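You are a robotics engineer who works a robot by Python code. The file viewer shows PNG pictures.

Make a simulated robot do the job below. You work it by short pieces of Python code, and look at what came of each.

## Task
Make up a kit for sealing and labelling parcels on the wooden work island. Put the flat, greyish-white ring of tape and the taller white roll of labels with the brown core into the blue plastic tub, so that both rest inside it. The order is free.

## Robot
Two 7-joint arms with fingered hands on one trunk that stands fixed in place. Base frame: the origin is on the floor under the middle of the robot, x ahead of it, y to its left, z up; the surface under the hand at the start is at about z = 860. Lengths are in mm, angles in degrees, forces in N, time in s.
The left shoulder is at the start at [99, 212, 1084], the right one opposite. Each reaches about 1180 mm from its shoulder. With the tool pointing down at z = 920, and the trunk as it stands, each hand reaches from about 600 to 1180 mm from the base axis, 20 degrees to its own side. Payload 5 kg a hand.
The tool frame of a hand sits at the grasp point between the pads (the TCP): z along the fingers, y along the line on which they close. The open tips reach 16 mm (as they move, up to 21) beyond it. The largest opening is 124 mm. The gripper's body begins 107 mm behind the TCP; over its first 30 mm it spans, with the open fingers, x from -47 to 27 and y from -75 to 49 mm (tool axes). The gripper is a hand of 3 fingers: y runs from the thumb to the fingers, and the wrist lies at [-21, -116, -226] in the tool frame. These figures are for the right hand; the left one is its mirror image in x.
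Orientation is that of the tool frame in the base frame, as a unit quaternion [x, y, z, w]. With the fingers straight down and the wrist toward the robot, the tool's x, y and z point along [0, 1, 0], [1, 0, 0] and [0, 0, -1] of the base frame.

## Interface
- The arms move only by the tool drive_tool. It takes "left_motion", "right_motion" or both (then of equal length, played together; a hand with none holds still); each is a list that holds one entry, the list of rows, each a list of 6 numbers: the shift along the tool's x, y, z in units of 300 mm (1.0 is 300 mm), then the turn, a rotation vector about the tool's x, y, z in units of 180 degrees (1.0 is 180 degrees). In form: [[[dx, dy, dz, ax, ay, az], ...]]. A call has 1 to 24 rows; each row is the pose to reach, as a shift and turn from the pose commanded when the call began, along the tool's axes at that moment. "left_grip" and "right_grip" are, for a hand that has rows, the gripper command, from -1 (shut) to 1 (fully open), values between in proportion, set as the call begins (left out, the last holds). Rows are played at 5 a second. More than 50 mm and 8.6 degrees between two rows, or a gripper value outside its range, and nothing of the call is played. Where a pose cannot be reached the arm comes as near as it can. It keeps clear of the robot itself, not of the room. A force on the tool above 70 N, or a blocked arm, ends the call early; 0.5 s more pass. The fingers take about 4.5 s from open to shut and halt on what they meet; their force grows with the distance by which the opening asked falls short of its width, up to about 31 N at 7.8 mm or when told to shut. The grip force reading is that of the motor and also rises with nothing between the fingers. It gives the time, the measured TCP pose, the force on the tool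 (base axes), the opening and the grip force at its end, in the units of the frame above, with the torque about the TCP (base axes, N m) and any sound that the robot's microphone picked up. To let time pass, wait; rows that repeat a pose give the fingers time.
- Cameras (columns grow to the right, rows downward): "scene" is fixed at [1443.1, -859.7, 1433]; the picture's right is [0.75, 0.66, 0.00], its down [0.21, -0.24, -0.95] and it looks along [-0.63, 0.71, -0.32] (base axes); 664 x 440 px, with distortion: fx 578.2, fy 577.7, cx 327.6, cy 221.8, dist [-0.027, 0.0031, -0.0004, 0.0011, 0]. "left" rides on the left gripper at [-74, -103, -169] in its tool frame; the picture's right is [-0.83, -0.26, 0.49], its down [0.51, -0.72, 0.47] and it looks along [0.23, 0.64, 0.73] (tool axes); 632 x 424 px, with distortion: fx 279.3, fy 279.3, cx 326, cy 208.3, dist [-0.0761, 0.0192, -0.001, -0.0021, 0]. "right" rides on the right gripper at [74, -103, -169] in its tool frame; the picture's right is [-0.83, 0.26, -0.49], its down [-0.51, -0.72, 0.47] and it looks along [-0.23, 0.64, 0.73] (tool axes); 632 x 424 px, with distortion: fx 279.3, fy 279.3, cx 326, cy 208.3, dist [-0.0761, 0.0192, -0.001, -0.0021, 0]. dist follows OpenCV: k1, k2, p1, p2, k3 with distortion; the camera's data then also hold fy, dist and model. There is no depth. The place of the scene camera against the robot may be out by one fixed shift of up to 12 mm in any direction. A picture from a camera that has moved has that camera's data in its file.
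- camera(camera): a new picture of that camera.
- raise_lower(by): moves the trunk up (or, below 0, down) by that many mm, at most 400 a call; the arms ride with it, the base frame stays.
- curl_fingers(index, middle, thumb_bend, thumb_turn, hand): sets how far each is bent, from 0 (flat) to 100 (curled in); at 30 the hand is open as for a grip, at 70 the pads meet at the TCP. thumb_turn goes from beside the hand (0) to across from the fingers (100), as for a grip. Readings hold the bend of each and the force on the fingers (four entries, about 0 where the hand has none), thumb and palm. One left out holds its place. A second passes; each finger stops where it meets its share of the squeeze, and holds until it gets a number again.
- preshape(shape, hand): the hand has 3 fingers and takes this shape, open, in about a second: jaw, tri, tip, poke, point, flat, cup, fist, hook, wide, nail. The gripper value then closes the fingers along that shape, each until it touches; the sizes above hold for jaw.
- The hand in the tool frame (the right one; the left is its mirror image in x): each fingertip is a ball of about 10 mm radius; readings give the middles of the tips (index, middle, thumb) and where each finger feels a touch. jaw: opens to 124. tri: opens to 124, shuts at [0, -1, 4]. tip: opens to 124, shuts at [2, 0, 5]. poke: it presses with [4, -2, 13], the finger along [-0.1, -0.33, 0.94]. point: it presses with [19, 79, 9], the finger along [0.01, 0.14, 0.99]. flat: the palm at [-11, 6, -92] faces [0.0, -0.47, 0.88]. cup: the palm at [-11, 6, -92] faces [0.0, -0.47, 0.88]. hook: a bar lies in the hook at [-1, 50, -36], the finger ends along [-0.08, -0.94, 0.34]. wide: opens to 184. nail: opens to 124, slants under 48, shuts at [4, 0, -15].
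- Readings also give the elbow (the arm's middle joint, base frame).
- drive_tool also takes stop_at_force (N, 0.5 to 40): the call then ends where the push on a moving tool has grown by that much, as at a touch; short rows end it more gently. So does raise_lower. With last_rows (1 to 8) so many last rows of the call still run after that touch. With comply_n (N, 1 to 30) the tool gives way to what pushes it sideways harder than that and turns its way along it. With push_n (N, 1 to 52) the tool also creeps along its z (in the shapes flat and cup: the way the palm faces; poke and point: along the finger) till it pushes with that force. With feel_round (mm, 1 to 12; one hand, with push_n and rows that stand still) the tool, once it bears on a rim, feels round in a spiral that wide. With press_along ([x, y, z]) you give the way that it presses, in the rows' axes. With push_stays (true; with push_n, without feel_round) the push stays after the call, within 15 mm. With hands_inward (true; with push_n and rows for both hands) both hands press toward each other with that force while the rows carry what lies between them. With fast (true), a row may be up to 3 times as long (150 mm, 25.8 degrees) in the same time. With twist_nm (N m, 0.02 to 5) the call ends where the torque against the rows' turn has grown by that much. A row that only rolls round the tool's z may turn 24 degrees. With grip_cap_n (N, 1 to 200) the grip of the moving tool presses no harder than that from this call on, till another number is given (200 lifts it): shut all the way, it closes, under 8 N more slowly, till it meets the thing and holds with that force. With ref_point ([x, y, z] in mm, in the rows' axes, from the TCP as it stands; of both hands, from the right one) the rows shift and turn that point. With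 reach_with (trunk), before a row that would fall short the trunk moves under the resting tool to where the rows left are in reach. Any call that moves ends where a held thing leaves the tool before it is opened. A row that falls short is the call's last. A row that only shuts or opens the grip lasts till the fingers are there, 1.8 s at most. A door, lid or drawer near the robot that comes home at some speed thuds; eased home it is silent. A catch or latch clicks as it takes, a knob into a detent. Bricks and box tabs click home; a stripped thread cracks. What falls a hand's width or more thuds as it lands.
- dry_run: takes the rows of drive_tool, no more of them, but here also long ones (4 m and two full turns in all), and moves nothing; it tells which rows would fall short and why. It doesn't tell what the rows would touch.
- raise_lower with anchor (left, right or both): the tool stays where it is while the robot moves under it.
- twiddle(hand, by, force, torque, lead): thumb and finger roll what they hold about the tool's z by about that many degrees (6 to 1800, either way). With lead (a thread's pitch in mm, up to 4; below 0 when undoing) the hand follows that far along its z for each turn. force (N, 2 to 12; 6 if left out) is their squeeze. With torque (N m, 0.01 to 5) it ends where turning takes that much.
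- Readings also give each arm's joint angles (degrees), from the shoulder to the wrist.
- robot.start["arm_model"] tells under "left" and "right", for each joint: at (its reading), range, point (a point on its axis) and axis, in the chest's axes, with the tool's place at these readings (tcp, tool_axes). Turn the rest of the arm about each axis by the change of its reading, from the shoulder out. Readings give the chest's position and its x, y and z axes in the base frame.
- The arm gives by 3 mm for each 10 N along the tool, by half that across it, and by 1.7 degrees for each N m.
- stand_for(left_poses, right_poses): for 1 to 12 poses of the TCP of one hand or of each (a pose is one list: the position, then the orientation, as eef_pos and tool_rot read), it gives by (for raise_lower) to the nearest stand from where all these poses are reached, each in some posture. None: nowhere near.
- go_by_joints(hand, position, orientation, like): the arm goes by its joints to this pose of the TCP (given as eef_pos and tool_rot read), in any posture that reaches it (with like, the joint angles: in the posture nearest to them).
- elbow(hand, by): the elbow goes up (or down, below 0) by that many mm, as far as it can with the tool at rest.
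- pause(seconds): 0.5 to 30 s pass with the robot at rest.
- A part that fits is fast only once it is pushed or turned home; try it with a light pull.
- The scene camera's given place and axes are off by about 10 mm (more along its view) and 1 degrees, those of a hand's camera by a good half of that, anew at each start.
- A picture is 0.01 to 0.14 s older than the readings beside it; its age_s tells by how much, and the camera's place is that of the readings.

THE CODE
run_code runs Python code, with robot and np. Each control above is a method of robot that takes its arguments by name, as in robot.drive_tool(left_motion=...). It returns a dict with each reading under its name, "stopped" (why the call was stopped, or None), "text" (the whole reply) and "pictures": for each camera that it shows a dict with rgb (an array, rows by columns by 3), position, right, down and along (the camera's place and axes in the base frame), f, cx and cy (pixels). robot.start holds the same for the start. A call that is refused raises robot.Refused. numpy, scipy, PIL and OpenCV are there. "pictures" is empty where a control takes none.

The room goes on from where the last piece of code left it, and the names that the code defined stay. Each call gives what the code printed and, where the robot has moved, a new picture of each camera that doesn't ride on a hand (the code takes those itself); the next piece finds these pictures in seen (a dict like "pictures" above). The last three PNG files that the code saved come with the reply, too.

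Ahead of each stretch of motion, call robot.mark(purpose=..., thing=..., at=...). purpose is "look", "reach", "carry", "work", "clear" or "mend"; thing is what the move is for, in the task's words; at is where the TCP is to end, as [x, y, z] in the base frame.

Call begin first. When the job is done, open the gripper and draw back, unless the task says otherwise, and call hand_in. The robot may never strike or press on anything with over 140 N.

Request:
begin()

```text
The code runs in /workdir/runs/start0.
time: 0.0
left_eef_pos: [675.4, 325.9, 1267.5]
left_tool_rot: [0.707, 0.707, 0.0, 0.0]
left_wrist_force: [0.2, 0.4, 0.2]
left_wrist_torque: [0.01, 0.02, -0.01]
left_opening: 123.4
left_grip_force: 0.1
left_shape: jaw
left_bend: [30.0, 30.0, 30.0, 97.0]
left_finger forces: [0.1, 0.0, 0.1, 0.1, 0.0, 0.0]
left_fingertips: [[-9.5, 71.5, 3.8], [17.1, 71.3, 4.6], [-0.4, -71.4, 1.6]]
left_joint angles: [133.5, 52.7, -42.9, 102.9, 76.5, -115.2, 39.8]
left_elbow: [402.5, 577.1, 1147.8]
right_eef_pos: [754.9, -190.8, 1192.0]
right_tool_rot: [0.708, 0.707, 0.001, 0.001]
right_wrist_force: [0.6, 0.5, -0.4]
right_wrist_torque: [0.0, -0.03, -0.03]
right_opening: 123.4
right_grip_force: 0.1
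right_shape: jaw
right_bend: [30.0, 30.0, 30.0, 97.0]
right_finger forces: [0.0, 0.0, 0.0, 0.1, 0.0, 0.0]
right_fingertips: [[9.7, 70.9, 4.1], [-15.8, 72.0, 4.7], [-0.7, -71.8, 2.5]]
right_joint angles: [130.8, 42.0, -52.5, 102.2, -111.1, 107.8, -131.0]
right_elbow: [468.9, -510.1, 1135.3]
trunk travel left (down, up): [-273.0, 290.0]
chest position: [82.4, -1.2, 1096.6]
chest axes: [[0.8064, 0.0003, -0.5914], [-0.0004, 1.0, 0.0], [0.5914, 0.0002, 0.8064]]
at 0 s; pictures: scene
```

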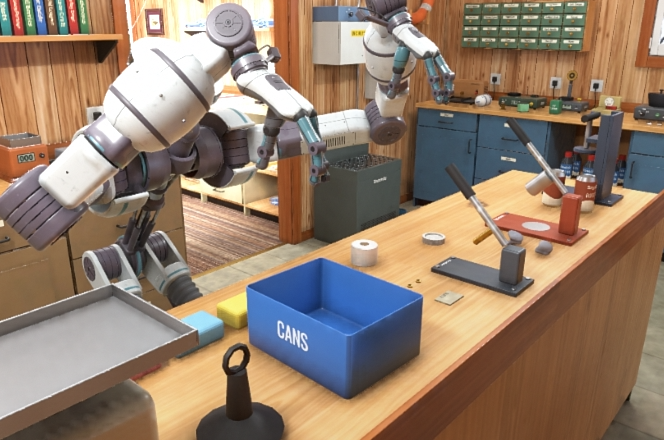

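```python
from PIL import Image
import cv2
print(robot.start.keys())
P={}
for c in ['scene','left','right']:
    r=robot.camera(camera=c)
    p=r['pictures'][c]; P[c]=p
    print(c,{k:v for k,v in p.items() if k!='rgb'})
    Image.fromarray(p['rgb']).resize((p['rgb'].shape[1]*2,p['rgb'].shape[0]*2),Image.LANCZOS).save(c+'.png')
print(robot.start['arm_model'])
```

```text
dict_keys(['stopped', 'text', 'time', 'left_eef_pos', 'left_tool_rot', 'left_wrist_force', 'left_wrist_torque', 'left_opening', 'left_grip_force', 'left_shape', 'left_bend', 'left_finger forces', 'left_fingertips', 'left_joint angles', 'left_elbow', 'right_eef_pos', 'right_tool_rot', 'right_wrist_force', 'right_wrist_torque', 'right_opening', 'right_grip_force', 'right_shape', 'right_bend', 'right_finger forces', 'right_fingertips', 'right_joint angles', 'right_elbow', 'trunk travel left (down, up)', 'chest position', 'chest axes', 'pictures', 'arm_model'])
scene {'position': array([1443.1, -859.7, 1433. ]), 'right': array([0.7495, 0.662 , 0.    ]), 'down': array([ 0.2115, -0.2394, -0.9476]), 'along': array([-0.6273,  0.7102, -0.3194]), 'f': 578.2, 'cx': 327.6, 'cy': 221.8, 'fy': 577.7, 'dist': array([-0.027 ,  0.0031, -0.0004,  0.0011,  0.    ]), 'model': 'radial', 'age_s': 0.049}
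left {'position': array([ 573.2,  250.6, 1434.8]), 'right': array([-0.2603, -0.8309, -0.4918]), 'down': array([-0.7225,  0.5056, -0.4715]), 'along': array([ 0.6404,  0.2326, -0.7319]), 'f': 279.3, 'cx': 326.0, 'cy': 208.3, 'fy': 279.3, 'dist': array([-0.0761,  0.0192, -0.001 , -0.0021,  0.    ]), 'model': 'radial', 'age_s': 0.038}
right {'position': array([ 651.3, -118.4, 1360.1]), 'right': array([ 0.2603, -0.8307,  0.4921]), 'down': array([-0.7215, -0.5061, -0.4726]), 'along': array([ 0.6417, -0.232 , -0.7311]), 'f': 279.3, 'cx': 326.0, 'cy': 208.3, 'fy': 279.3, 'dist': array([-0.0761,  0.0192, -0.001 , -0.0021,  0.    ]), 'model': 'radial', 'age_s': 0.037}
{'left': {'at': [133.47, 52.7, -42.86, 102.88, 76.47, -115.17, 39.81], 'range': [[-66.0, 170.0], [-23.0, 147.0], [-147.0, 147.0], [2.0, 144.0], [-164.0, 164.0], [-115.0, 115.0], [-172.0, 172.0]], 'point': [[20.0, 127.9, 0.0], [20.0, 211.7, 0.0], [83.1, 325.9, 59.8], [226.4, 577.5, 231.9], [211.7, 520.2, 365.2], [149.6, 346.3, 602.0], [202.2, 346.3, 586.1]], 'axis': [[0.0, -1.0, 0.0], [-0.6879, 0.0, 0.7258], [-0.4398, -0.7955, -0.4169], [0.8911, -0.4442, -0.0925], [0.2068, 0.5791, -0.7886], [-0.1842, -0.7685, -0.6127], [-0.9576, -0.0001, 0.2881]], 'slides': [False, False, False, False, False, False, False], 'tcp': [376.3, 324.9, 488.6], 'tool_axes': [[-0.0002, 1.0, -0.0005], [0.8064, 0.0005, 0.5914], [0.5914, -0.0002, -0.8064]]}, 'right': {'at': [130.76, 42.03, -52.53, 102.24, -111.07, 107.84, -131.04], 'range': [[-66.0, 170.0], [-23.0, 147.0], [-147.0, 147.0], [2.0, 144.0], [-164.0, 164.0], [-115.0, 115.0], [-172.0, 172.0]], 'point': [[20.0, -128.0, 0.0], [20.0, -211.7, 0.0], [100.7, -307.8, 69.6], [289.3, -510.8, 261.0], [293.0, -428.4, 381.2], [258.7, -212.7, 587.4], [311.4, -212.7, 571.6]], 'axis': [[0.0, -1.0, 0.0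], [0.653, 0.0, -0.7574], [0.5626, -0.6695, 0.485], [-0.8267, -0.4519, 0.3352], [-0.1142, 0.7181, 0.6865], [-0.2169, 0.6563, -0.7226], [0.9578, 0.0002, -0.2873]], 'slides': [False, False, False, False, False, False, False], 'tcp': [485.5, -191.3, 474.2], 'tool_axes': [[-0.0003, 1.0, -0.0002], [0.8059, 0.0004, 0.592], [0.592, 0.0, -0.8059]]}}
at 0 s; pictures: scene.png, left.png, right.png
```

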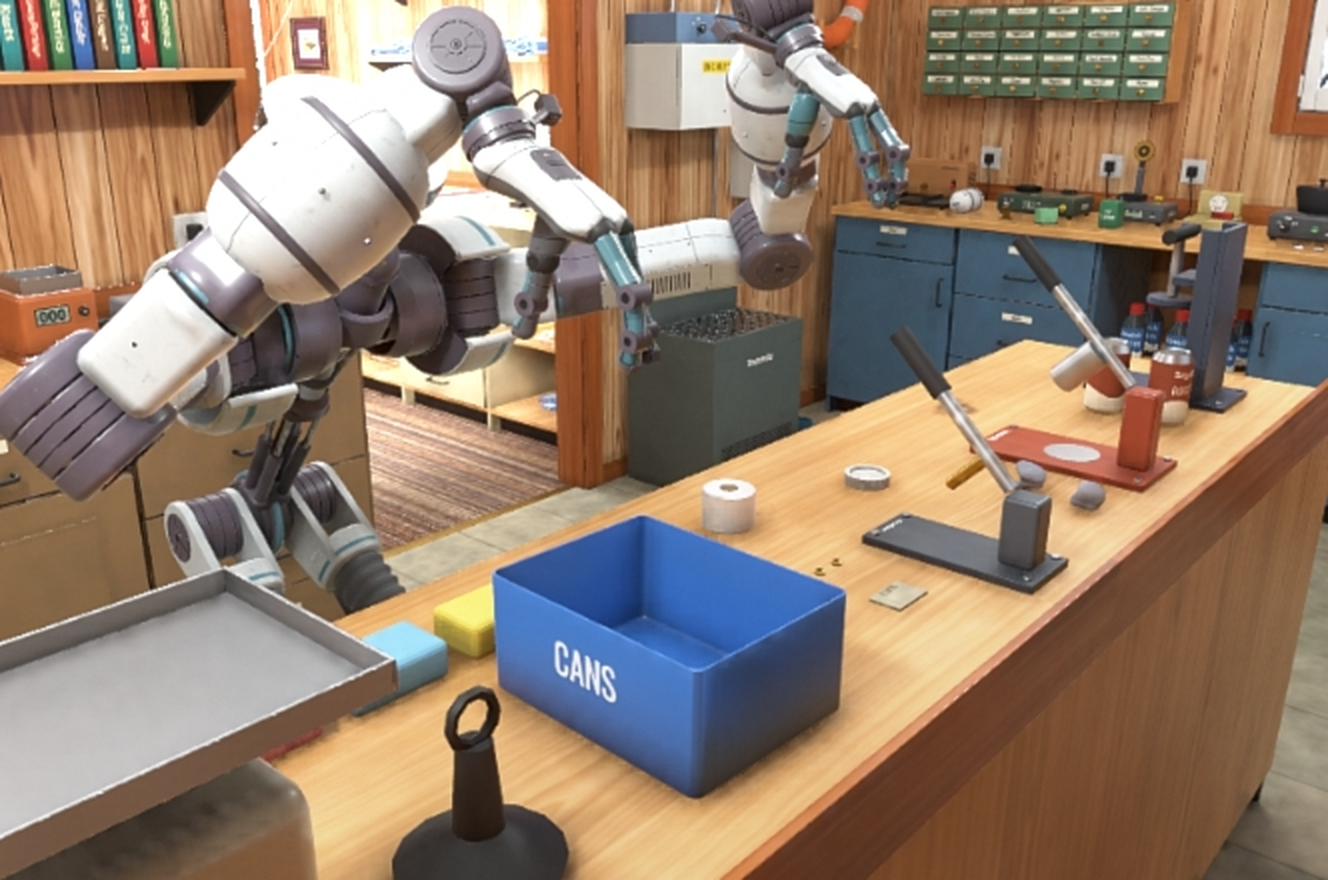

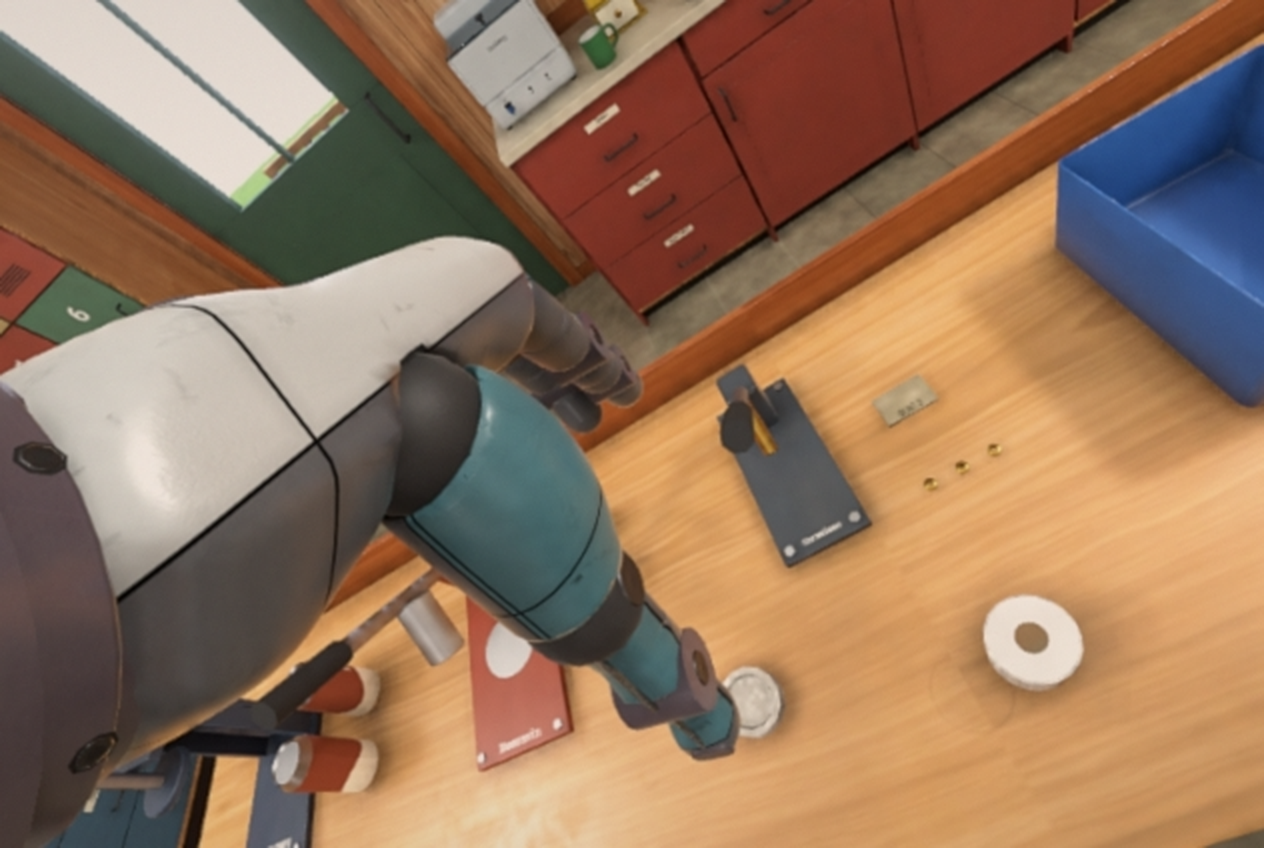

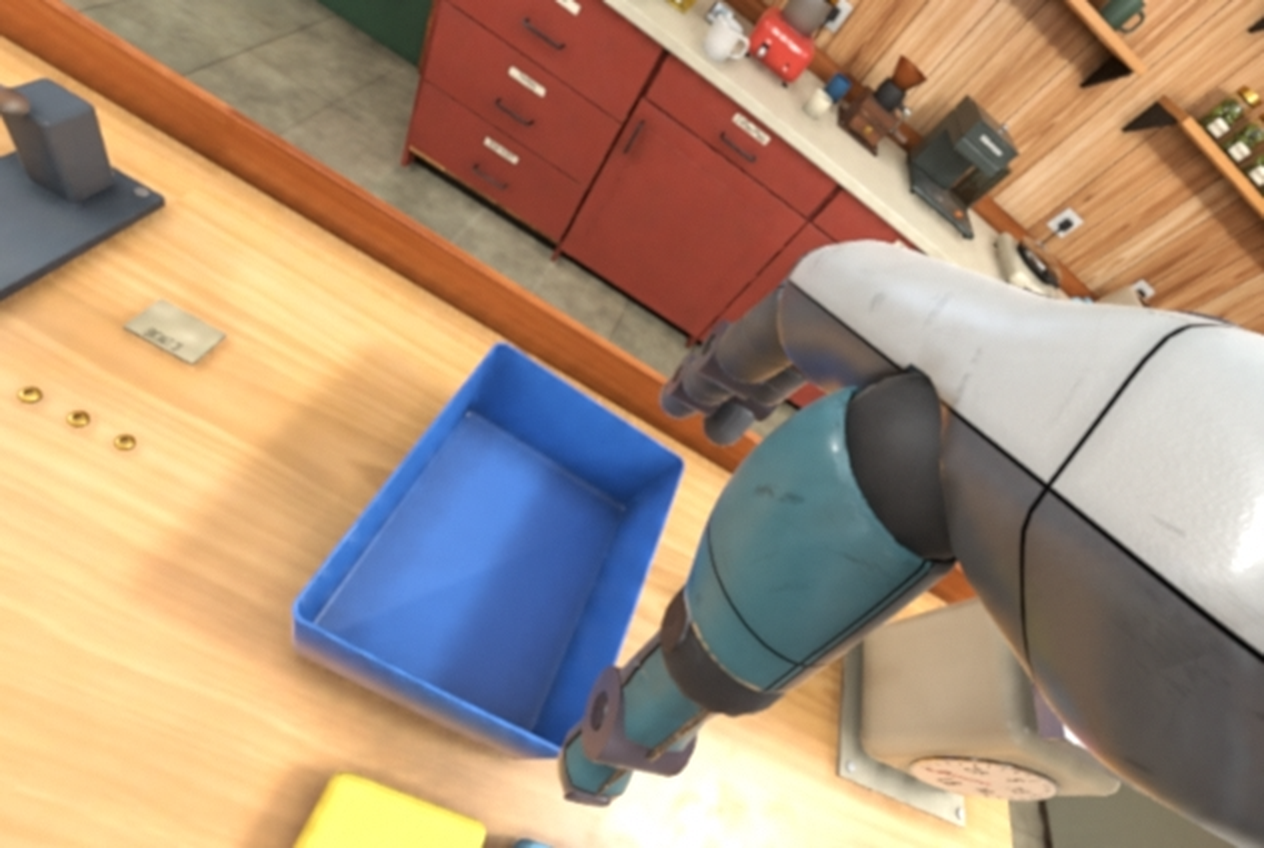

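```python
def ray(p,u,v):
    K=np.array([[p['f'],0,p['cx']],[0,p.get('fy',p['f']),p['cy']],[0,0,1]])
    x,y=cv2.undistortPoints(np.array([[[u,v]]],float),K,np.array(p['dist']))[0,0]
    d=p['right']*x+p['down']*y+p['along']; return np.array(p['position'],float),d/np.linalg.norm(d)
def atz(p,u,v,z):
    o,d=ray(p,u,v); return o+d*(z-o[2])/d[2]
def proj(p,X):
    X=np.atleast_2d(np.array(X,float))-p['position']
    c=np.stack([X@p['right'],X@p['down'],X@p['along']],1)
    K=np.array([[p['f'],0,p['cx']],[0,p.get('fy',p['f']),p['cy']],[0,0,1]])
    return cv2.projectPoints(c,np.zeros(3),np.zeros(3),K,np.array(p['dist']))[0][:,0]
def tri(*rs):
    A=np.zeros((3,3));b=np.zeros(3)
    for o,d in rs:
        M=np.eye(3)-np.outer(d,d);A+=M;b+=M@o
    X=np.linalg.solve(A,b)
    return X.round(1),[round(float(np.linalg.norm(np.cross(X-o,d))),1) for o,d in rs]
def crop(p,box,s,name,pts=None):
    im=Image.fromarray(p['rgb']).crop(box); im=im.resize((im.width*s,im.height*s),Image.BICUBIC)
    a=np.array(im)
    if pts is not None:
        for u,v in pts:
            cv2.circle(a,(int((u+.5-box[0])*s),int((v+.5-box[1])*s)),1,(255,0,0),-1)
    Image.fromarray(a).save(name)
crop(P['scene'],(335,215,465,285),10,'a.png')
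crop(P['left'],(340,280,560,390),6,'b.png')
```

```text
at 0 s; pictures: a.png, b.png
```

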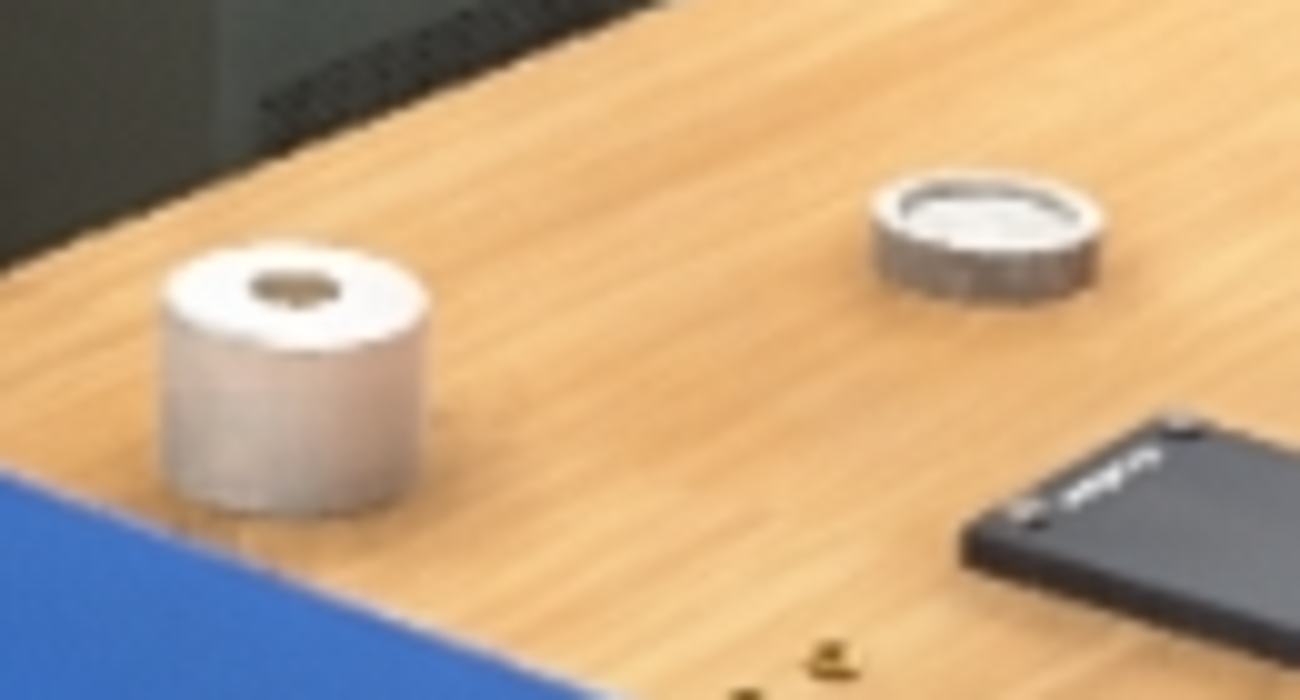

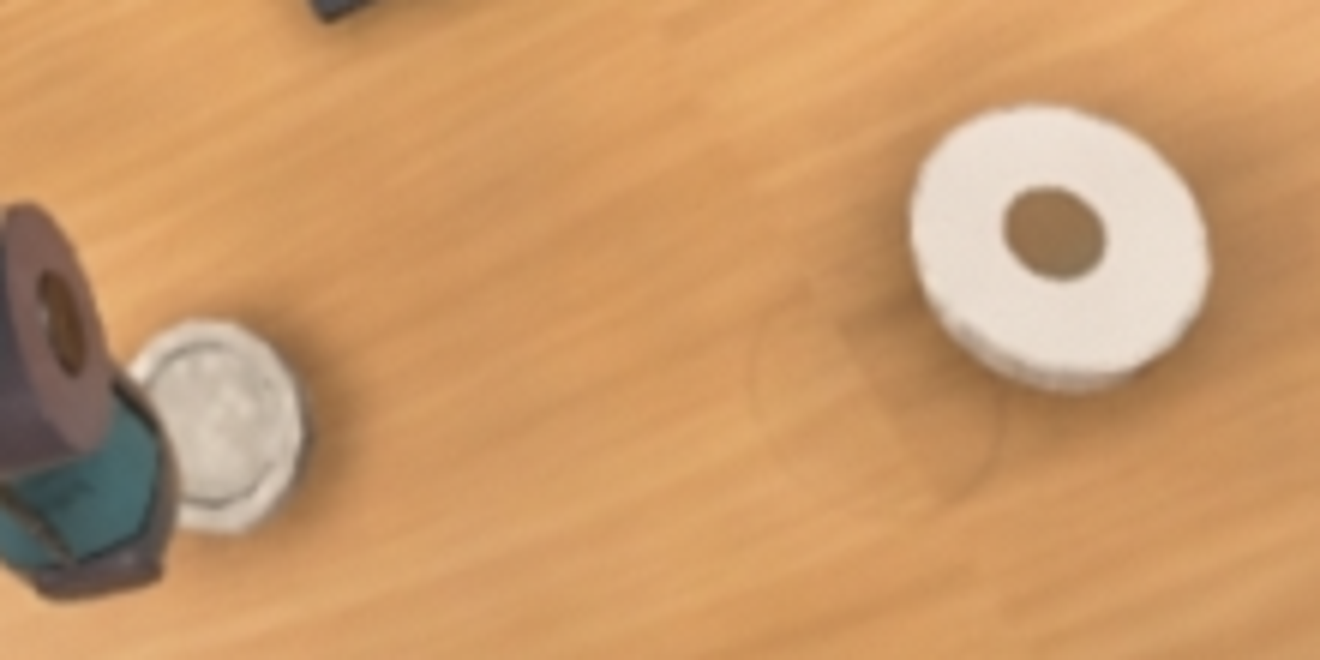

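```python
S,L,Rr=P['scene'],P['left'],P['right']
def a_(x,y): return (335+x/10-.5,215+y/10-.5)
def b_(x,y): return (340+x/6-.5,280+y/6-.5)
def h(x,y): return (x/2-.5,y/2-.5)
print('roll top',tri(ray(S,*a_(295,290)),ray(L,*b_(1055,234))))
print('ring top',tri(ray(S,*a_(988,211)),ray(L,*b_(212,424))))
print('plate',tri(ray(S,*h(898,595)),ray(L,*h(905,401)),ray(Rr,*h(175,332))), tri(ray(L,*h(905,401)),ray(Rr,*h(175,332))))
for l,r in [((930,484),(30,395)),((962,467),(78,419)),((994,450),(124,442))]:
    print('eyelet',tri(ray(L,*h(*l)),ray(Rr,*h(*r))))
print('eyelet',tri(ray(L,*h(930,484)),ray(Rr,*h(30,395)),ray(S,*a_(832,662))))
print('tub far-left top',tri(ray(S,*h(845,591)),ray(L,*h(1060,161)),ray(Rr,*h(500,344))))
print('tub near-left top',tri(ray(S,*h(641,516)),ray(Rr,*h(295,612))))
print('tub far-right top',tri(ray(S,*h(698,671)),ray(Rr,*h(684,461))))
for z in (970,980):
  print([atz(S,*h(*q),z).round() for q in [(845,591),(641,516),(698,671),(493,573)]])
for z in (860,):
  print('bottom',[atz(S,*h(*q),z).round() for q in [(839,707),(697,797),(498,686)]])
for z in (900,910,915):
  print('roll',z,[atz(L,*b_(*q),z).round() for q in [(1055,234),(910,215),(1211,262),(1040,104),(1080,372)]])
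for z in (870,880):
  print('ring',z,[atz(L,*b_(*q),z).round() for q in [(212,424),(205,318),(225,533),(305,425)]])
print('roll S',[atz(S,*a_(*q),910).round() for q in [(160,297),(430,297)]],atz(S,*a_(295,517),860))
print('ring S',[atz(S,*a_(*q),878).round() for q in [(870,211),(1106,215)]],atz(S,*a_(988,303),860))
print('lever tip',tri(ray(S,*h(900,335)),ray(L,*h(737,435))))
print('lever base top',tri(ray(S,*h(1028,498)),ray(L,*h(735,380)),ray(Rr,*h(45,100))))
print('red lever tip',tri(ray(S,*h(1020,240)),ray(L,*h(264,715))))
```

```text
roll top (array([634.2, 191.3, 930.9]), [0.4, 0.4])
ring top (array([684.7, 426.5, 898.7]), [2.3, 2.3])
plate (array([890.1, 151.7, 877.9]), [7.0, 3.5, 10.2]) (array([894.2, 151.2, 865.1]), [5.7, 5.7])
eyelet (array([796.2, 180. , 866. ]), [6.7, 6.7])
eyelet (array([796.2, 145.5, 866.1]), [6.7, 6.7])
eyelet (array([796.4, 111.4, 865.5]), [6.6, 6.6])
eyelet (array([794. , 179.9, 878.3]), [4.8, 10.6, 6.4])
tub far-left top (array([966.2, -80.9, 991.3]), [6.7, 5.2, 10.9])
tub near-left top (array([718.3, -72.7, 995.6]), [7.3, 7.3])
tub far-right top (array([ 954.6, -270.7,  994. ]), [7.7, 7.7])
[array([940., -30., 970.]), array([679., -19., 970.]), array([ 931., -230.,  970.]), array([ 670., -217.,  970.])]
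[array([950., -48., 980.]), array([695., -37., 980.]), array([ 942., -244.,  980.]), array([ 686., -231.,  980.])]
bottom [array([950., -45., 860.]), array([ 939., -239.,  860.]), array([ 684., -230.,  860.])]
roll 900 [array([638., 188., 900.]), array([657., 217., 900.]), array([618., 160., 900.]), array([668., 172., 900.]), array([608., 202., 900.])]
roll 910 [array([637., 189., 910.]), array([655., 217., 910.]), array([617., 162., 910.]), array([666., 173., 910.]), array([607., 203., 910.])]
roll 915 [array([636., 190., 915.]), array([655., 218., 915.]), array([617., 163., 915.]), array([665., 174., 915.]), array([607., 203., 915.])]
ring 870 [array([689., 434., 870.]), array([720., 424., 870.]), array([658., 442., 870.]), array([677., 405., 870.])]
ring 880 [array([687., 431., 880.]), array([717., 421., 880.]), array([656., 439., 880.]), array([675., 402., 880.])]
roll S [array([578., 208., 910.]), array([629., 253., 910.])] [619.41041797 211.76755914 860.        ]
ring S [array([631., 458., 878.]), array([682., 499., 878.])] [670.12939444 458.60280099 860.        ]
lever tip (array([ 792.1,  297.9, 1127.2]), [2.0, 2.0])
lever base top (array([963. , 296.2, 966.5]), [6.3, 3.6, 9.5])
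red lever tip (array([ 745.1,  700.8, 1183.7]), [4.3, 4.3])
at 0 s; pictures: none, as the robot has not moved
```

```python
crop(S,(390,200,600,320),6,'a.png')
crop(L,(340,160,520,300),7,'b.png')
crop(Rr,(0,30,180,240),5,'c.png')
```

```text
at 0 s; pictures: a.png, b.png, c.png
```

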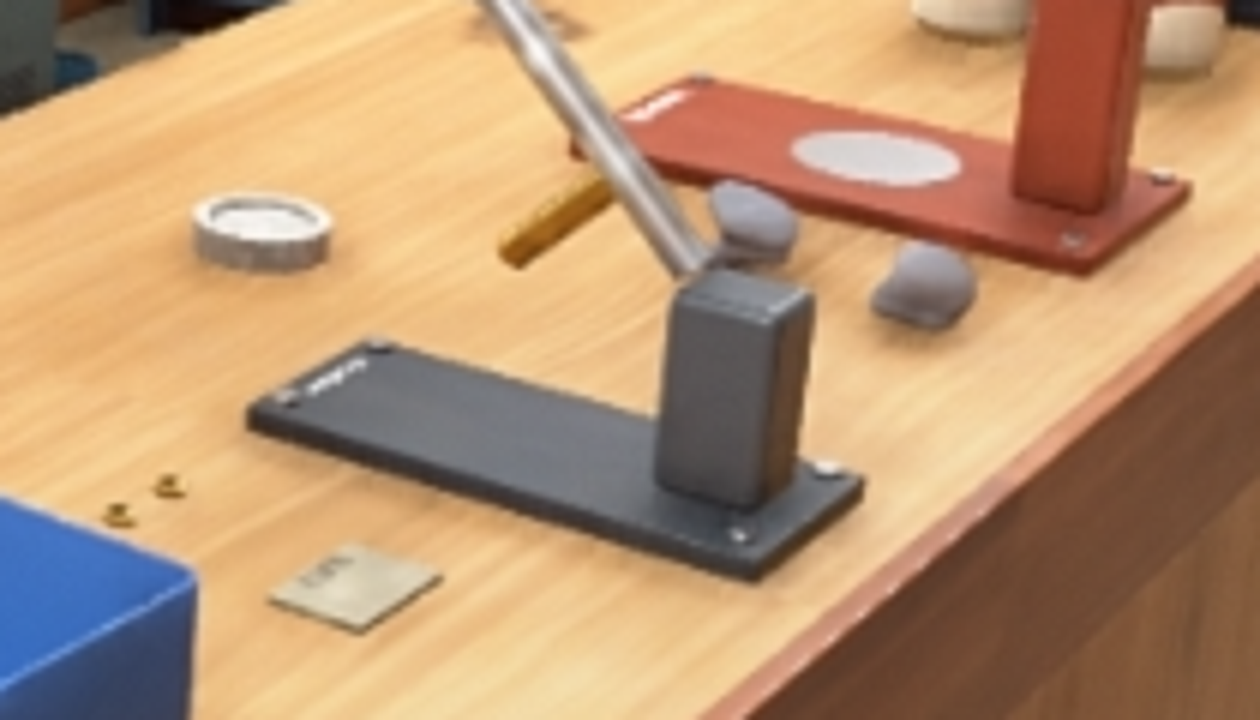

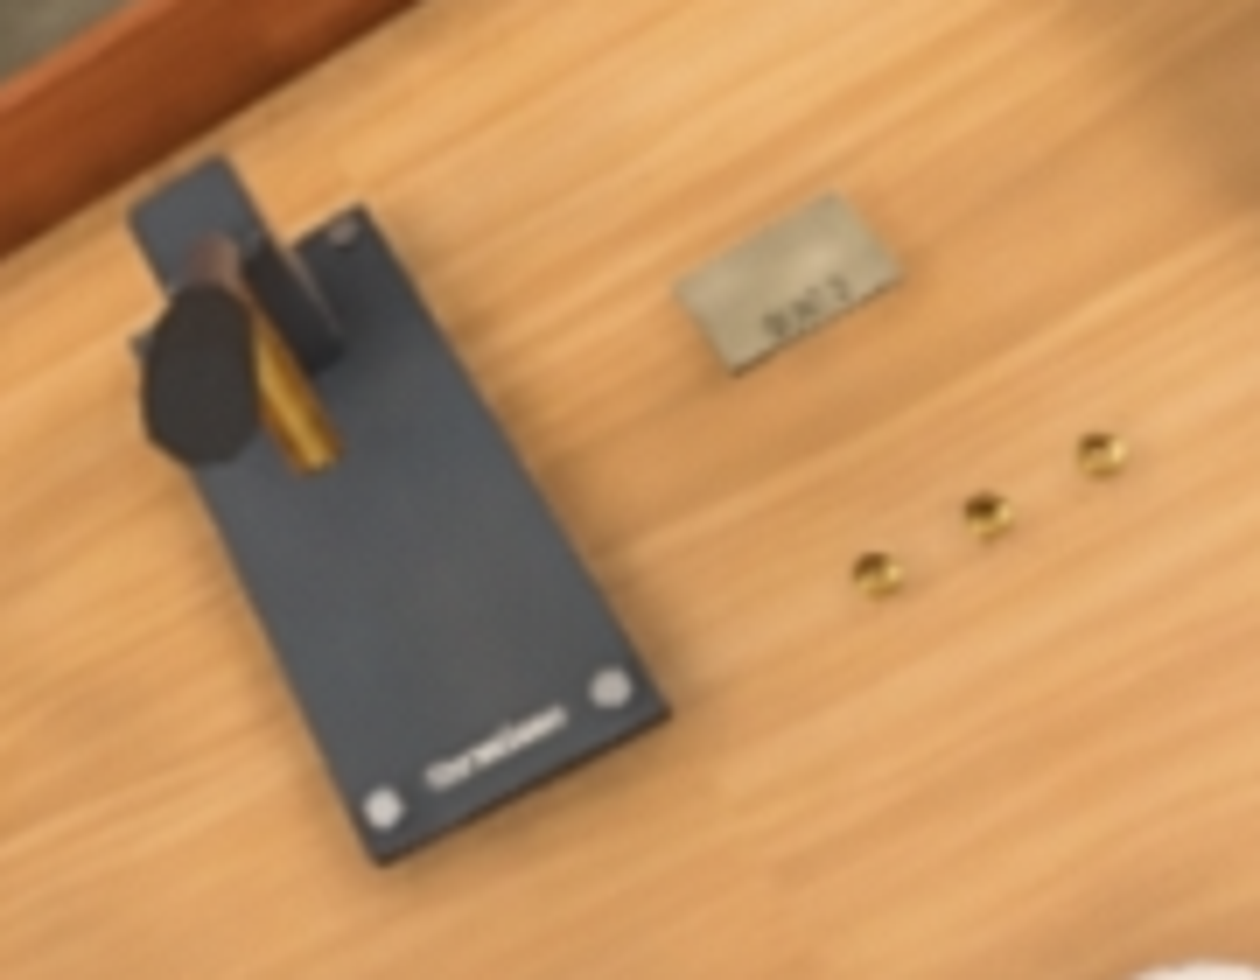

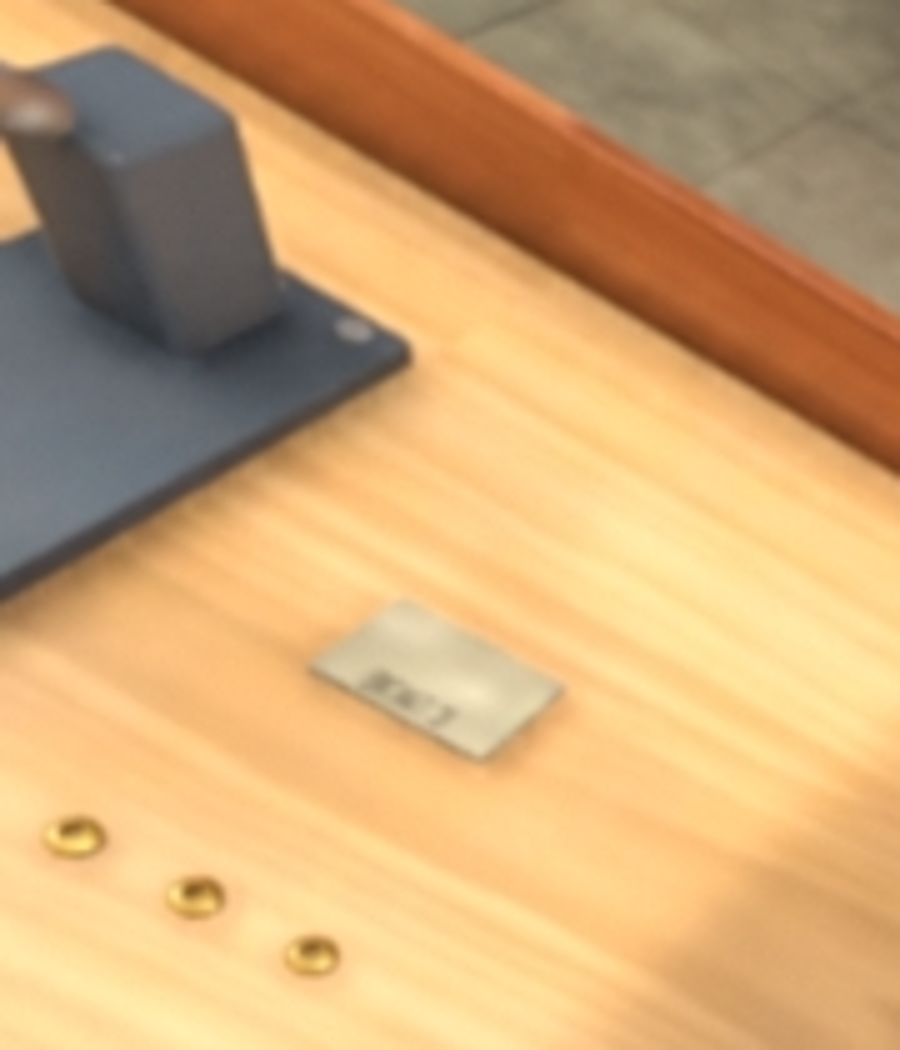

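```python
from scipy.spatial.transform import Rotation as Ro, Slerp
from scipy.optimize import least_squares
def sa(x,y): return (390+x/6-.5,200+y/6-.5)
def lb(x,y): return (340+x/7-.5,160+y/7-.5)
def rc(x,y): return (x/5-.5,30+y/5-.5)
views={'S':(S,'S'),'L':(L,'L'),'R':(Rr,'R')}
obs={
'p1':{'S':sa(352,542),'L':lb(735,373),'R':rc(310,665)},
'p2':{'S':sa(270,598),'L':lb(903,271),'R':rc(481,759)},
'p3':{'S':sa(358,629),'L':lb(835,192),'R':rc(565,686)},
'p4':{'S':sa(442,575),'L':lb(672,288),'R':rc(403,597)},
'e1':{'S':sa(169,489),'L':lb(878,575),'R':rc(75,837)},
'e2':{'S':sa(119,518),'L':lb(988,516),'R':rc(196,897)},
'e3':{'L':lb(1101,454),'R':rc(313,956)},
's1':{'S':sa(285,396),'L':lb(610,687)},
's2':{'S':sa(377,344),'L':lb(383,807)},
's3':{'S':sa(737,532),'L':lb(342,232),'R':rc(354,328)},
'roll':{'S':a_(295,289),'L':b_(1055,234)},
'ring':{'S':a_(988,211),'L':b_(212,424)},
'rs':{'S':sa(700,77),'L':h(482,758)},
't1':{'S':h(845,591),'L':h(1060,161),'R':h(500,344)},
't2':{'S':h(641,516),'R':h(295,612)},
't3':{'S':h(698,671),'R':h(684,461)},
'd1':{'L':h(601,119),'R':h(566,2)},
'd2':{'L':h(644,183),'R':h(527,82)},
'd3':{'L':h(679,236),'R':h(501,152)},
'd4':{'L':h(776,238),'R':h(555,259)},
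}
obs.pop('d1')
zs={'p1':862,'p2':862,'p3':862,'p4':862,'e1':862,'e2':862,'e3':862}
def adj(p,c):
    q=dict(p); M=np.stack([p['right'],p['down'],p['along']],1)
    M2=M@Ro.from_rotvec(np.radians(c[3:])).as_matrix()
    q['position']=p['position']+M@c[:3]; q['right'],q['down'],q['along']=M2.T
    return q
def BA(obs,zs,known={},ztsig=3,z0=0):
    names=list(obs)
    X0=np.array([tri(*[ray(views[v][0],*uv) for v,uv in obs[n].items()])[0] for n in names])
    def f(x):
        C={'S':x[:6],'L':x[6:12],'R':x[12:18]}; dz=x[18]; X=x[19:].reshape(-1,3)
        V={v:adj(p,C[c]) for v,(p,c) in views.items()}
        r=[C['S']/[7,7,10,.7,.7,.7],C['L']/[4,4,5,.45,.45,.45],C['R']/[4,4,5,.45,.45,.45],[(dz-z0)/ztsig]]
        for n,Xi in zip(names,X):
            for v,uv in obs[n].items(): r.append((proj(V[v],Xi)[0]-uv)/.5)
            if n in zs: r.append([(Xi[2]-zs[n]-dz)/1.])
        for n,(Xi,v,uv,sg) in known.items(): r.append((proj(V[v],Xi)[0]-uv)/sg)
        return np.concatenate(r)
    s=least_squares(f,np.r_[np.zeros(19),X0.ravel()])
    x=s.x; print('cost',s.cost,'dz',x[18]); print(x[:18].reshape(3,6).round(2))
    cov=np.linalg.inv(s.jac.T@s.jac); sd=np.sqrt(np.diag(cov))[19:].reshape(-1,3)
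    X=dict(zip(names,x[19:].reshape(-1,3)))
    for n,d in zip(names,sd): print(n,X[n].round(1),d.round(1))
    return {'S':x[:6],'L':x[6:12],'R':x[12:18]},X
C,X=BA(obs,zs)
S2,L2,R2=adj(S,C['S']),adj(L,C['L']),adj(Rr,C['R'])
zt=X['t1'][2]
print([atz(S2,*h(*q),zt).round() for q in [(845,591),(641,516),(698,671),(493,573)]])
print('bottom',[atz(S2,*h(*q),860).round() for q in [(839,707),(697,797),(498,686)]])
z=X['roll'][2];q=[atz(L2,*b_(*q),z) for q in [(910,215),(1211,262),(1040,104),(1080,372)]];print(np.linalg.norm(q[0]-q[1]),np.linalg.norm(q[2]-q[3]))
z=X['ring'][2];q=[atz(L2,*b_(*q),z) for q in [(205,318),(225,533)]];print(np.linalg.norm(q[0]-q[1]))
print(atz(S2,*a_(295,517),860),atz(S2,*a_(988,303),860))
st=robot.start
pts=[]
for hd in ['left','right']:
    T=Ro.from_quat(st[hd+'_tool_rot']).apply(st[hd+'_fingertips'])+st[hd+'_eef_pos']
    pts+=list(proj(S2,T))
    if hd=='left': crop(L2,(250,140,410,400),4,'b.png',proj(L2,T))
crop(S2,(240,60,470,200),5,'a.png',pts)
```

```text
cost 10.83346513592927 dz 3.195799479986928
[[ -5.06   8.89 -10.84  -0.28  -0.11   0.18]
 [  1.96   4.06  -2.64  -0.12   0.39   0.03]
 [ -2.33  -3.58   5.09   0.11   0.06  -0.26]]
p1 [873.3 177.7 865.6] [4.2 4.  2.7]
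p2 [874.1 119.7 865.5] [4.1 3.9 2.7]
p3 [911.3 119.6 865.6] [4.2 3.9 2.7]
p4 [911.1 178.  865.1] [4.3 4.  2.7]
e1 [793.6 177.5 864.9] [4.1 4.  2.7]
e2 [793.8 143.3 864.8] [4.  3.9 2.7]
e3 [793.9 108.6 865.1] [4.  3.8 2.7]
s1 [796.2 258.2 878. ] [4.2 4.1 3.1]
s2 [795.5 332.7 877.4] [4.3 4.4 3.2]
s3 [987.5 258.7 877.9] [4.5 4.3 3. ]
roll [628.3 187.1 913.2] [3.9 3.8 3.3]
ring [679.1 428.4 878.3] [4.3 4.8 3.7]
rs [735.4 763.7 875.8] [5.1 7.5 4.8]
t1 [968.  -85.8 981.8] [4.  3.6 2.5]
t2 [720.3 -75.4 982.2] [3.6 3.4 3.1]
t3 [ 960.6 -276.5  983.5] [4.3 4.  2.8]
d2 [2196.1  295.7  527.1] [34.8  9.6 18.4]
d3 [2197.4  294.3  287.9] [39.7 10.5 26.4]
d4 [2.2264e+03 1.6000e+00 2.2300e+01] [48.3  9.8 39.1]
[array([968., -85., 982.]), array([719., -75., 982.]), array([ 959., -274.,  982.]), array([ 709., -262.,  982.])]
bottom [array([963., -76., 860.]), array([ 951., -265.,  860.]), array([ 701., -257.,  860.])]
66.79260538519485 65.62343811597384
63.353691033497746
[640.64956408 172.68441937 860.        ] [692.07248392 411.25141542 860.        ]
at 0 s; pictures: b.png, a.png
```

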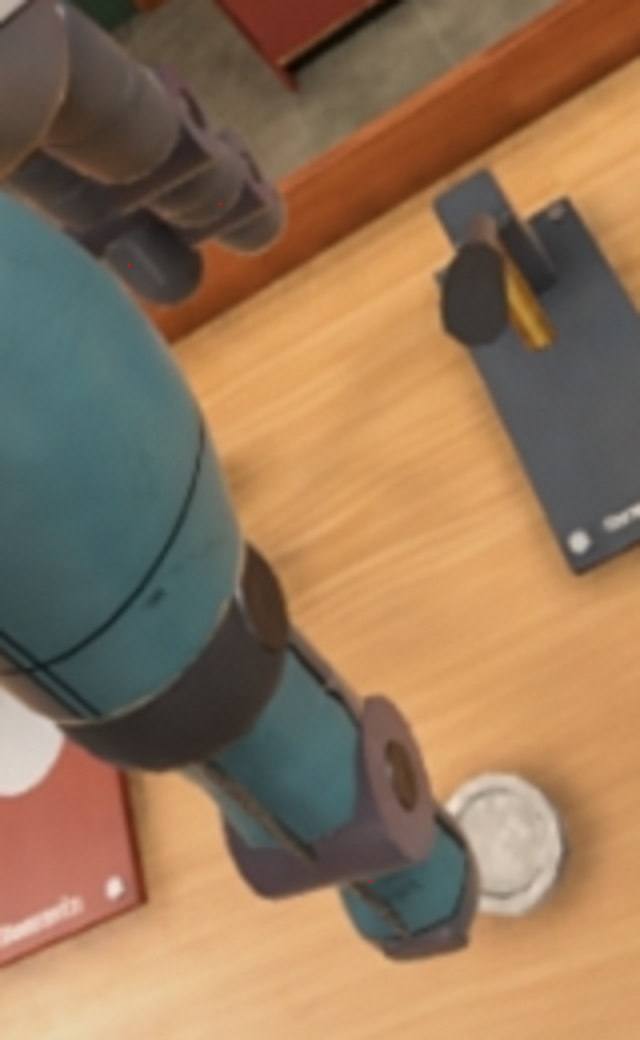

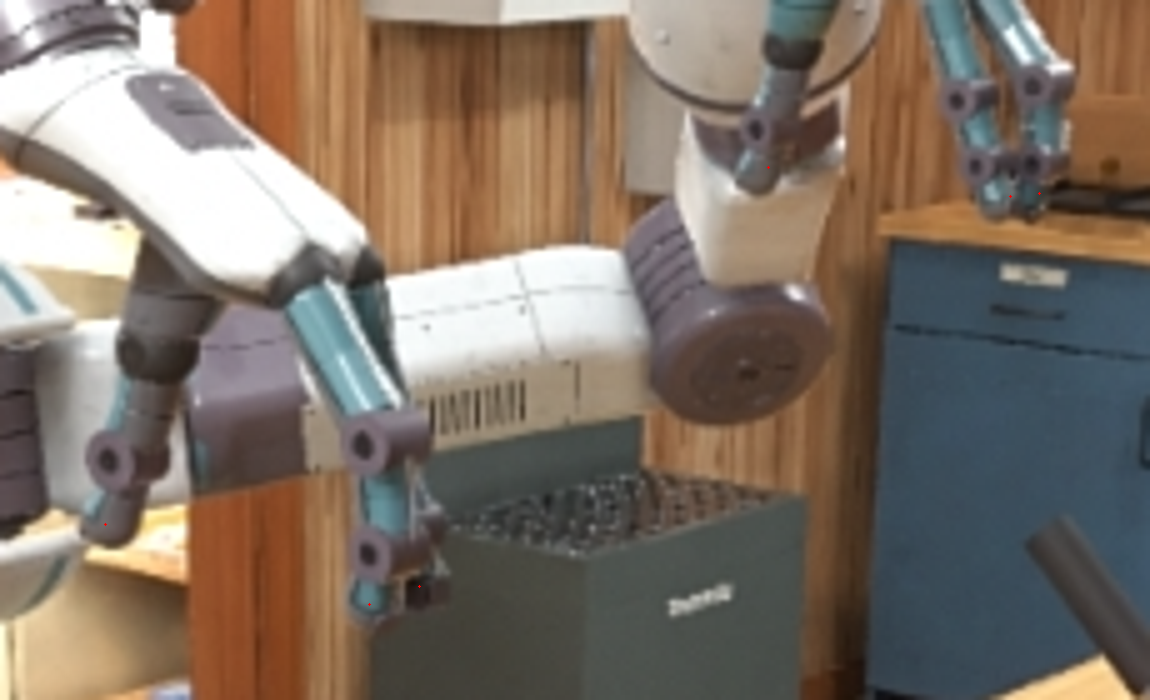

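```python
TL=Ro.from_quat(st['left_tool_rot']).apply(st['left_fingertips'])+st['left_eef_pos']
TR=Ro.from_quat(st['right_tool_rot']).apply(st['right_fingertips'])+st['right_eef_pos']
sq=lambda x,y:(240+x/5-.5,60+y/5-.5)
lq=lambda x,y:(250+x/4-.5,140+y/4-.5)
known={'rt':(TR[2],'S',sq(108,520),.8),'rm':(TR[1],'S',sq(372,598),.8),'lt':(TL[2],'S',sq(758,173),.8),'li':(TL[0],'S',sq(996,198),.8),'lm':(TL[1],'S',sq(1029,199),1),
 'Li':(TL[0],'L',lq(246,213),2),'Lm':(TL[1],'L',lq(164,264),2),'Lt':(TL[2],'L',lq(409,885),3),
 'Ri':(TR[0],'R',h(680,398),2),'Rm':(TR[1],'R',h(724,425),2),'Rt':(TR[2],'R',h(595,768),3)}
C,X=BA(obs,zs,known)
S2,L2,R2=adj(S,C['S']),adj(L,C['L']),adj(Rr,C['R'])
zt=X['t1'][2]
print([atz(S2,*h(*q),zt).round() for q in [(845,591),(641,516),(698,671),(493,573)]])
print('bottom',[atz(S2,*h(*q),860).round() for q in [(839,707),(697,797),(498,686)]])
print(atz(S2,*a_(295,517),860),atz(S2,*a_(988,303),860))
print('edge',[atz(S2,*h(*q),860).round() for q in [(400,597),(700,473),(1020,342)]])
print('lever tip',tri(ray(S2,*h(900,335)),ray(L2,*h(737,435))))
crop(L2,(250,140,410,400),4,'b.png',proj(L2,TL))
def Ryaw(a,tilt=0): return Ro.from_euler('z',a,degrees=True)*Ro.from_quat([2**-.5,2**-.5,0,0])*Ro.from_euler('x',tilt,degrees=True)
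def pose(p,R): return list(map(float,p))+list(map(float,R.as_quat()))
for yaw in (0,-20,-40,-60):
    print(yaw,robot.stand_for(left_poses=[pose([628,187,885],Ryaw(yaw)),pose([679,428,877],Ryaw(yaw)),pose([840,-140,885],Ryaw(yaw)),pose([840,-210,885],Ryaw(yaw)),pose([840,-210,1050],Ryaw(yaw))])['text'])
for yaw in (0,20,40):
    print(yaw,robot.stand_for(right_poses=[pose([628,187,885],Ryaw(yaw)),pose([840,-210,885],Ryaw(yaw)),pose([840,-210,1050],Ryaw(yaw))])['text'])
```

```text
cost 18.085112527285983 dz 0.2582102960284647
[[-8.950e+00  1.254e+01 -2.440e+01 -2.100e-01  1.800e-01  7.000e-02]
 [-3.950e+00  3.400e+00 -3.860e+00  2.000e-02  4.400e-01  2.100e-01]
 [ 1.190e+00 -4.130e+00  5.800e+00  1.600e-01 -5.000e-02  1.000e-02]]
p1 [878.7 180.3 862.7] [1.9 1.7 1.7]
p2 [879.3 121.5 862.5] [1.9 1.6 1.7]
p3 [916.9 121.3 862.6] [1.9 1.6 1.7]
p4 [916.9 180.4 862.2] [2.  1.7 1.7]
e1 [798.1 180.3 861.9] [1.8 1.6 1.7]
e2 [798.2 145.6 861.8] [1.8 1.6 1.7]
e3 [798.2 110.4 862.1] [1.8 1.5 1.8]
s1 [800.9 262.1 875.2] [1.9 1.7 2. ]
s2 [800.5 337.5 874.8] [1.9 1.9 2.1]
s3 [994.4 261.9 875.6] [2.1 1.9 2.1]
roll [630.7 190.7 910.3] [1.7 1.5 2. ]
ring [683.  434.9 875.8] [2.  2.2 2.5]
rs [741.3 773.7 874.3] [2.5 4.7 3.2]
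t1 [973.5 -87.3 979.8] [1.7 1.4 1.5]
t2 [723.2 -76.1 979.8] [1.3 1.2 1.6]
t3 [ 965.2 -279.9  980.8] [1.9 1.7 1.6]
d2 [2203.2  294.4  529.9] [29.3  6.9 16.5]
d3 [2200.9  293.1  292.8] [32.7  7.6 22.9]
d4 [2.2234e+03 1.1000e+00 3.1200e+01] [39.   6.5 33. ]
[array([973., -87., 980.]), array([723., -76., 980.]), array([ 964., -279.,  980.]), array([ 713., -266.,  980.])]
bottom [array([972., -82., 860.]), array([ 960., -272.,  860.]), array([ 709., -264.,  860.])]
[648.27819824 169.83649412 860.        ] [699.7925688  411.31014263 860.        ]
edge [array([ 485., -209.,  860.]), array([484., 315., 860.]), array([ 486., 1356.,  860.])]
lever tip (array([ 795.5,  300.2, 1113. ]), [0.9, 0.9])
0 by: 100.0
-20 by: 100.0
-40 by: 100.0
-60 by: 0.0
0 by: 0.0
20 by: 0.0
40 by: 0.0
at 0 s; pictures: scene, b.png
```

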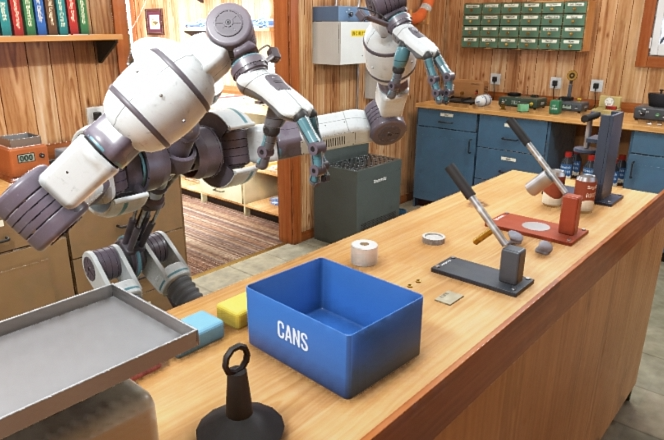

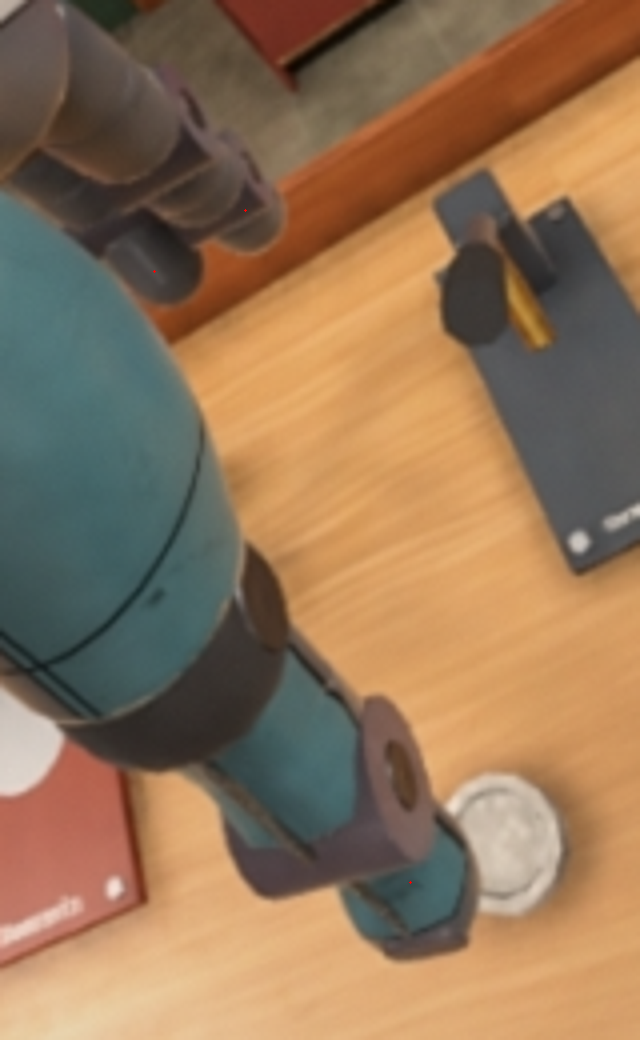

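```python
print('scale base',[atz(R2,*h(*q),860).round() for q in [(840,775),(963,823)]])
for z in (1040,1080,1120): print('tray',z,[atz(S2,*h(*q),z).round() for q in [(225,568),(395,662)]])
print('yellow',tri(ray(S2,*h(436,608)),ray(R2,*h(440,900))), atz(R2,*h(340,776),895).round(),atz(R2,*h(485,826),895).round())
from scipy.interpolate import CubicSpline, PchipInterpolator
cmd={hd:(np.array(st[hd+'_eef_pos'],float),Ro.from_quat(st[hd+'_tool_rot'])) for hd in ('left','right')}
def torows(hd,poses):
    p0,R0=cmd[hd]
    return [[list(map(float,np.r_[R0.inv().apply(p-p0)/300,(R0.inv()*R).as_rotvec()/np.pi])) for p,R in poses]]
def bez(ctrl,R0,R1,n,rot=(0,1),ease=True):
    ctrl=np.array(ctrl,float); t=np.linspace(0,1,400)
    from math import comb
    k=len(ctrl)-1
    B=sum(comb(k,i)*((1-t)**(k-i)*t**i)[:,None]*ctrl[i] for i in range(k+1))
    s=np.r_[0,np.cumsum(np.linalg.norm(np.diff(B,axis=0),axis=1))]
    u=(np.arange(n)+.5)/n
    v=np.minimum(1,np.minimum(u/.15+.15,(1-u)/.25+.1)) if ease else np.ones(n)
    f=np.cumsum(v)/v.sum()
    sl=Slerp([0,1],Ro.concatenate([R0,R1]))
    out=[]
    for a in f:
        p=np.array([np.interp(a*s[-1],s,B[:,j]) for j in range(3)])
        b=np.clip((a-rot[0])/(rot[1]-rot[0]),0,1)
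        out.append((p,sl(b)))
    return out
def steps(hd,ps):
    a=[cmd[hd]]+ps
    return max(np.linalg.norm(x[0]-y[0]) for x,y in zip(a,a[1:])),max(np.degrees((x[1].inv()*y[1]).magnitude()) for x,y in zip(a,a[1:]))
A=lambda *a:np.array(a,float)
for yaw in (0,20,40,60):
    ps=[(A(660,120,1080),Ryaw(yaw)),(A(631,191,980),Ryaw(yaw)),(A(631,191,887),Ryaw(yaw)),(A(650,150,1040),Ryaw(yaw)),(A(880,-210,1040),Ryaw(0)),(A(880,-210,887),Ryaw(0))]
    print('R',yaw,robot.dry_run(right_motion=torows('right',ps))['text'])
for yaw,y2 in ((0,0),(0,-30),(-20,-45),(-30,-60),(-30,-90)):
    ps=[(A(680,435,1080),Ryaw(yaw)),(A(683,435,877),Ryaw(yaw)),(A(640,400,980),Ryaw(yaw)),(A(620,300,1030),Ryaw(yaw)),(A(660,120,1040),Ryaw((yaw+y2)/2)),(A(800,-160,1040),Ryaw(y2)),(A(800,-160,880),Ryaw(y2))]
    print('L',yaw,y2,robot.dry_run(left_motion=torows('left',ps))['text'])
```

```text
scale base [array([ 803., -608.,  860.]), array([ 808., -807.,  860.])]
tray 1040 [array([ 645., -485., 1040.]), array([ 869., -486., 1040.])]
tray 1080 [array([ 728., -526., 1080.]), array([ 929., -527., 1080.])]
tray 1120 [array([ 812., -567., 1120.]), array([ 990., -568., 1120.])]
yellow (array([ 611.6, -246.1,  901.1]), [8.6, 8.6]) [ 660. -148.  895.] [ 663. -251.  895.]
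R 0 every row is in reach
right fingertips at the last pose, as now bent (base frame): [[951.0, -201.0, 882.0], [952.0, -226.0, 881.0], [808.0, -210.0, 884.0]]
R 20 every row is in reach
right fingertips at the last pose, as now bent (base frame): [[951.0, -201.0, 882.0], [952.0, -226.0, 881.0], [808.0, -210.0, 884.0]]
R 40 every row is in reach
right fingertips at the last pose, as now bent (base frame): [[951.0, -201.0, 882.0], [952.0, -226.0, 881.0], [808.0, -210.0, 884.0]]
R 60 every row is in reach
right fingertips at the last pose, as now bent (base frame): [[951.0, -201.0, 882.0], [952.0, -226.0, 881.0], [808.0, -210.0, 884.0]]
L 0 0 left hand would fall short: row 6, 7 (row 6: the arm would meet the other arm; short by 13.0 mm and 0.0 degrees; another posture of the arm reaches the last pose; with reach_with the robot looks for a place from which the rows are in reach)
left fingertips at the last pose, as now bent (base frame): [[871.0, -170.0, 876.0], [871.0, -145.0, 875.0], [728.0, -161.0, 878.0]]
L 0 -30 every row is in reach
left fingertips at the last pose, as now bent (base frame): [[857.0, -204.0, 876.0], [870.0, -183.0, 875.0], [738.0, -125.0, 878.0]]
L -20 -45 every row is in reach
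left fingertips at the last pose, as now bent (base frame): [[844.0, -218.0, 876.0], [862.0, -200.0, 875.0], [750.0, -110.0, 878.0]]
L -30 -60 every row is in reach
left fingertips at the last pose, as now bent (base frame): [[828.0, -227.0, 876.0], [850.0, -214.0, 875.0], [764.0, -99.0, 878.0]]
L -30 -90 every row is in reach
left fingertips at the last pose, as now bent (base frame): [[792.0, -232.0, 876.0], [817.0, -232.0, 875.0], [800.0, -89.0, 878.0]]
at 0 s; pictures: scene
```

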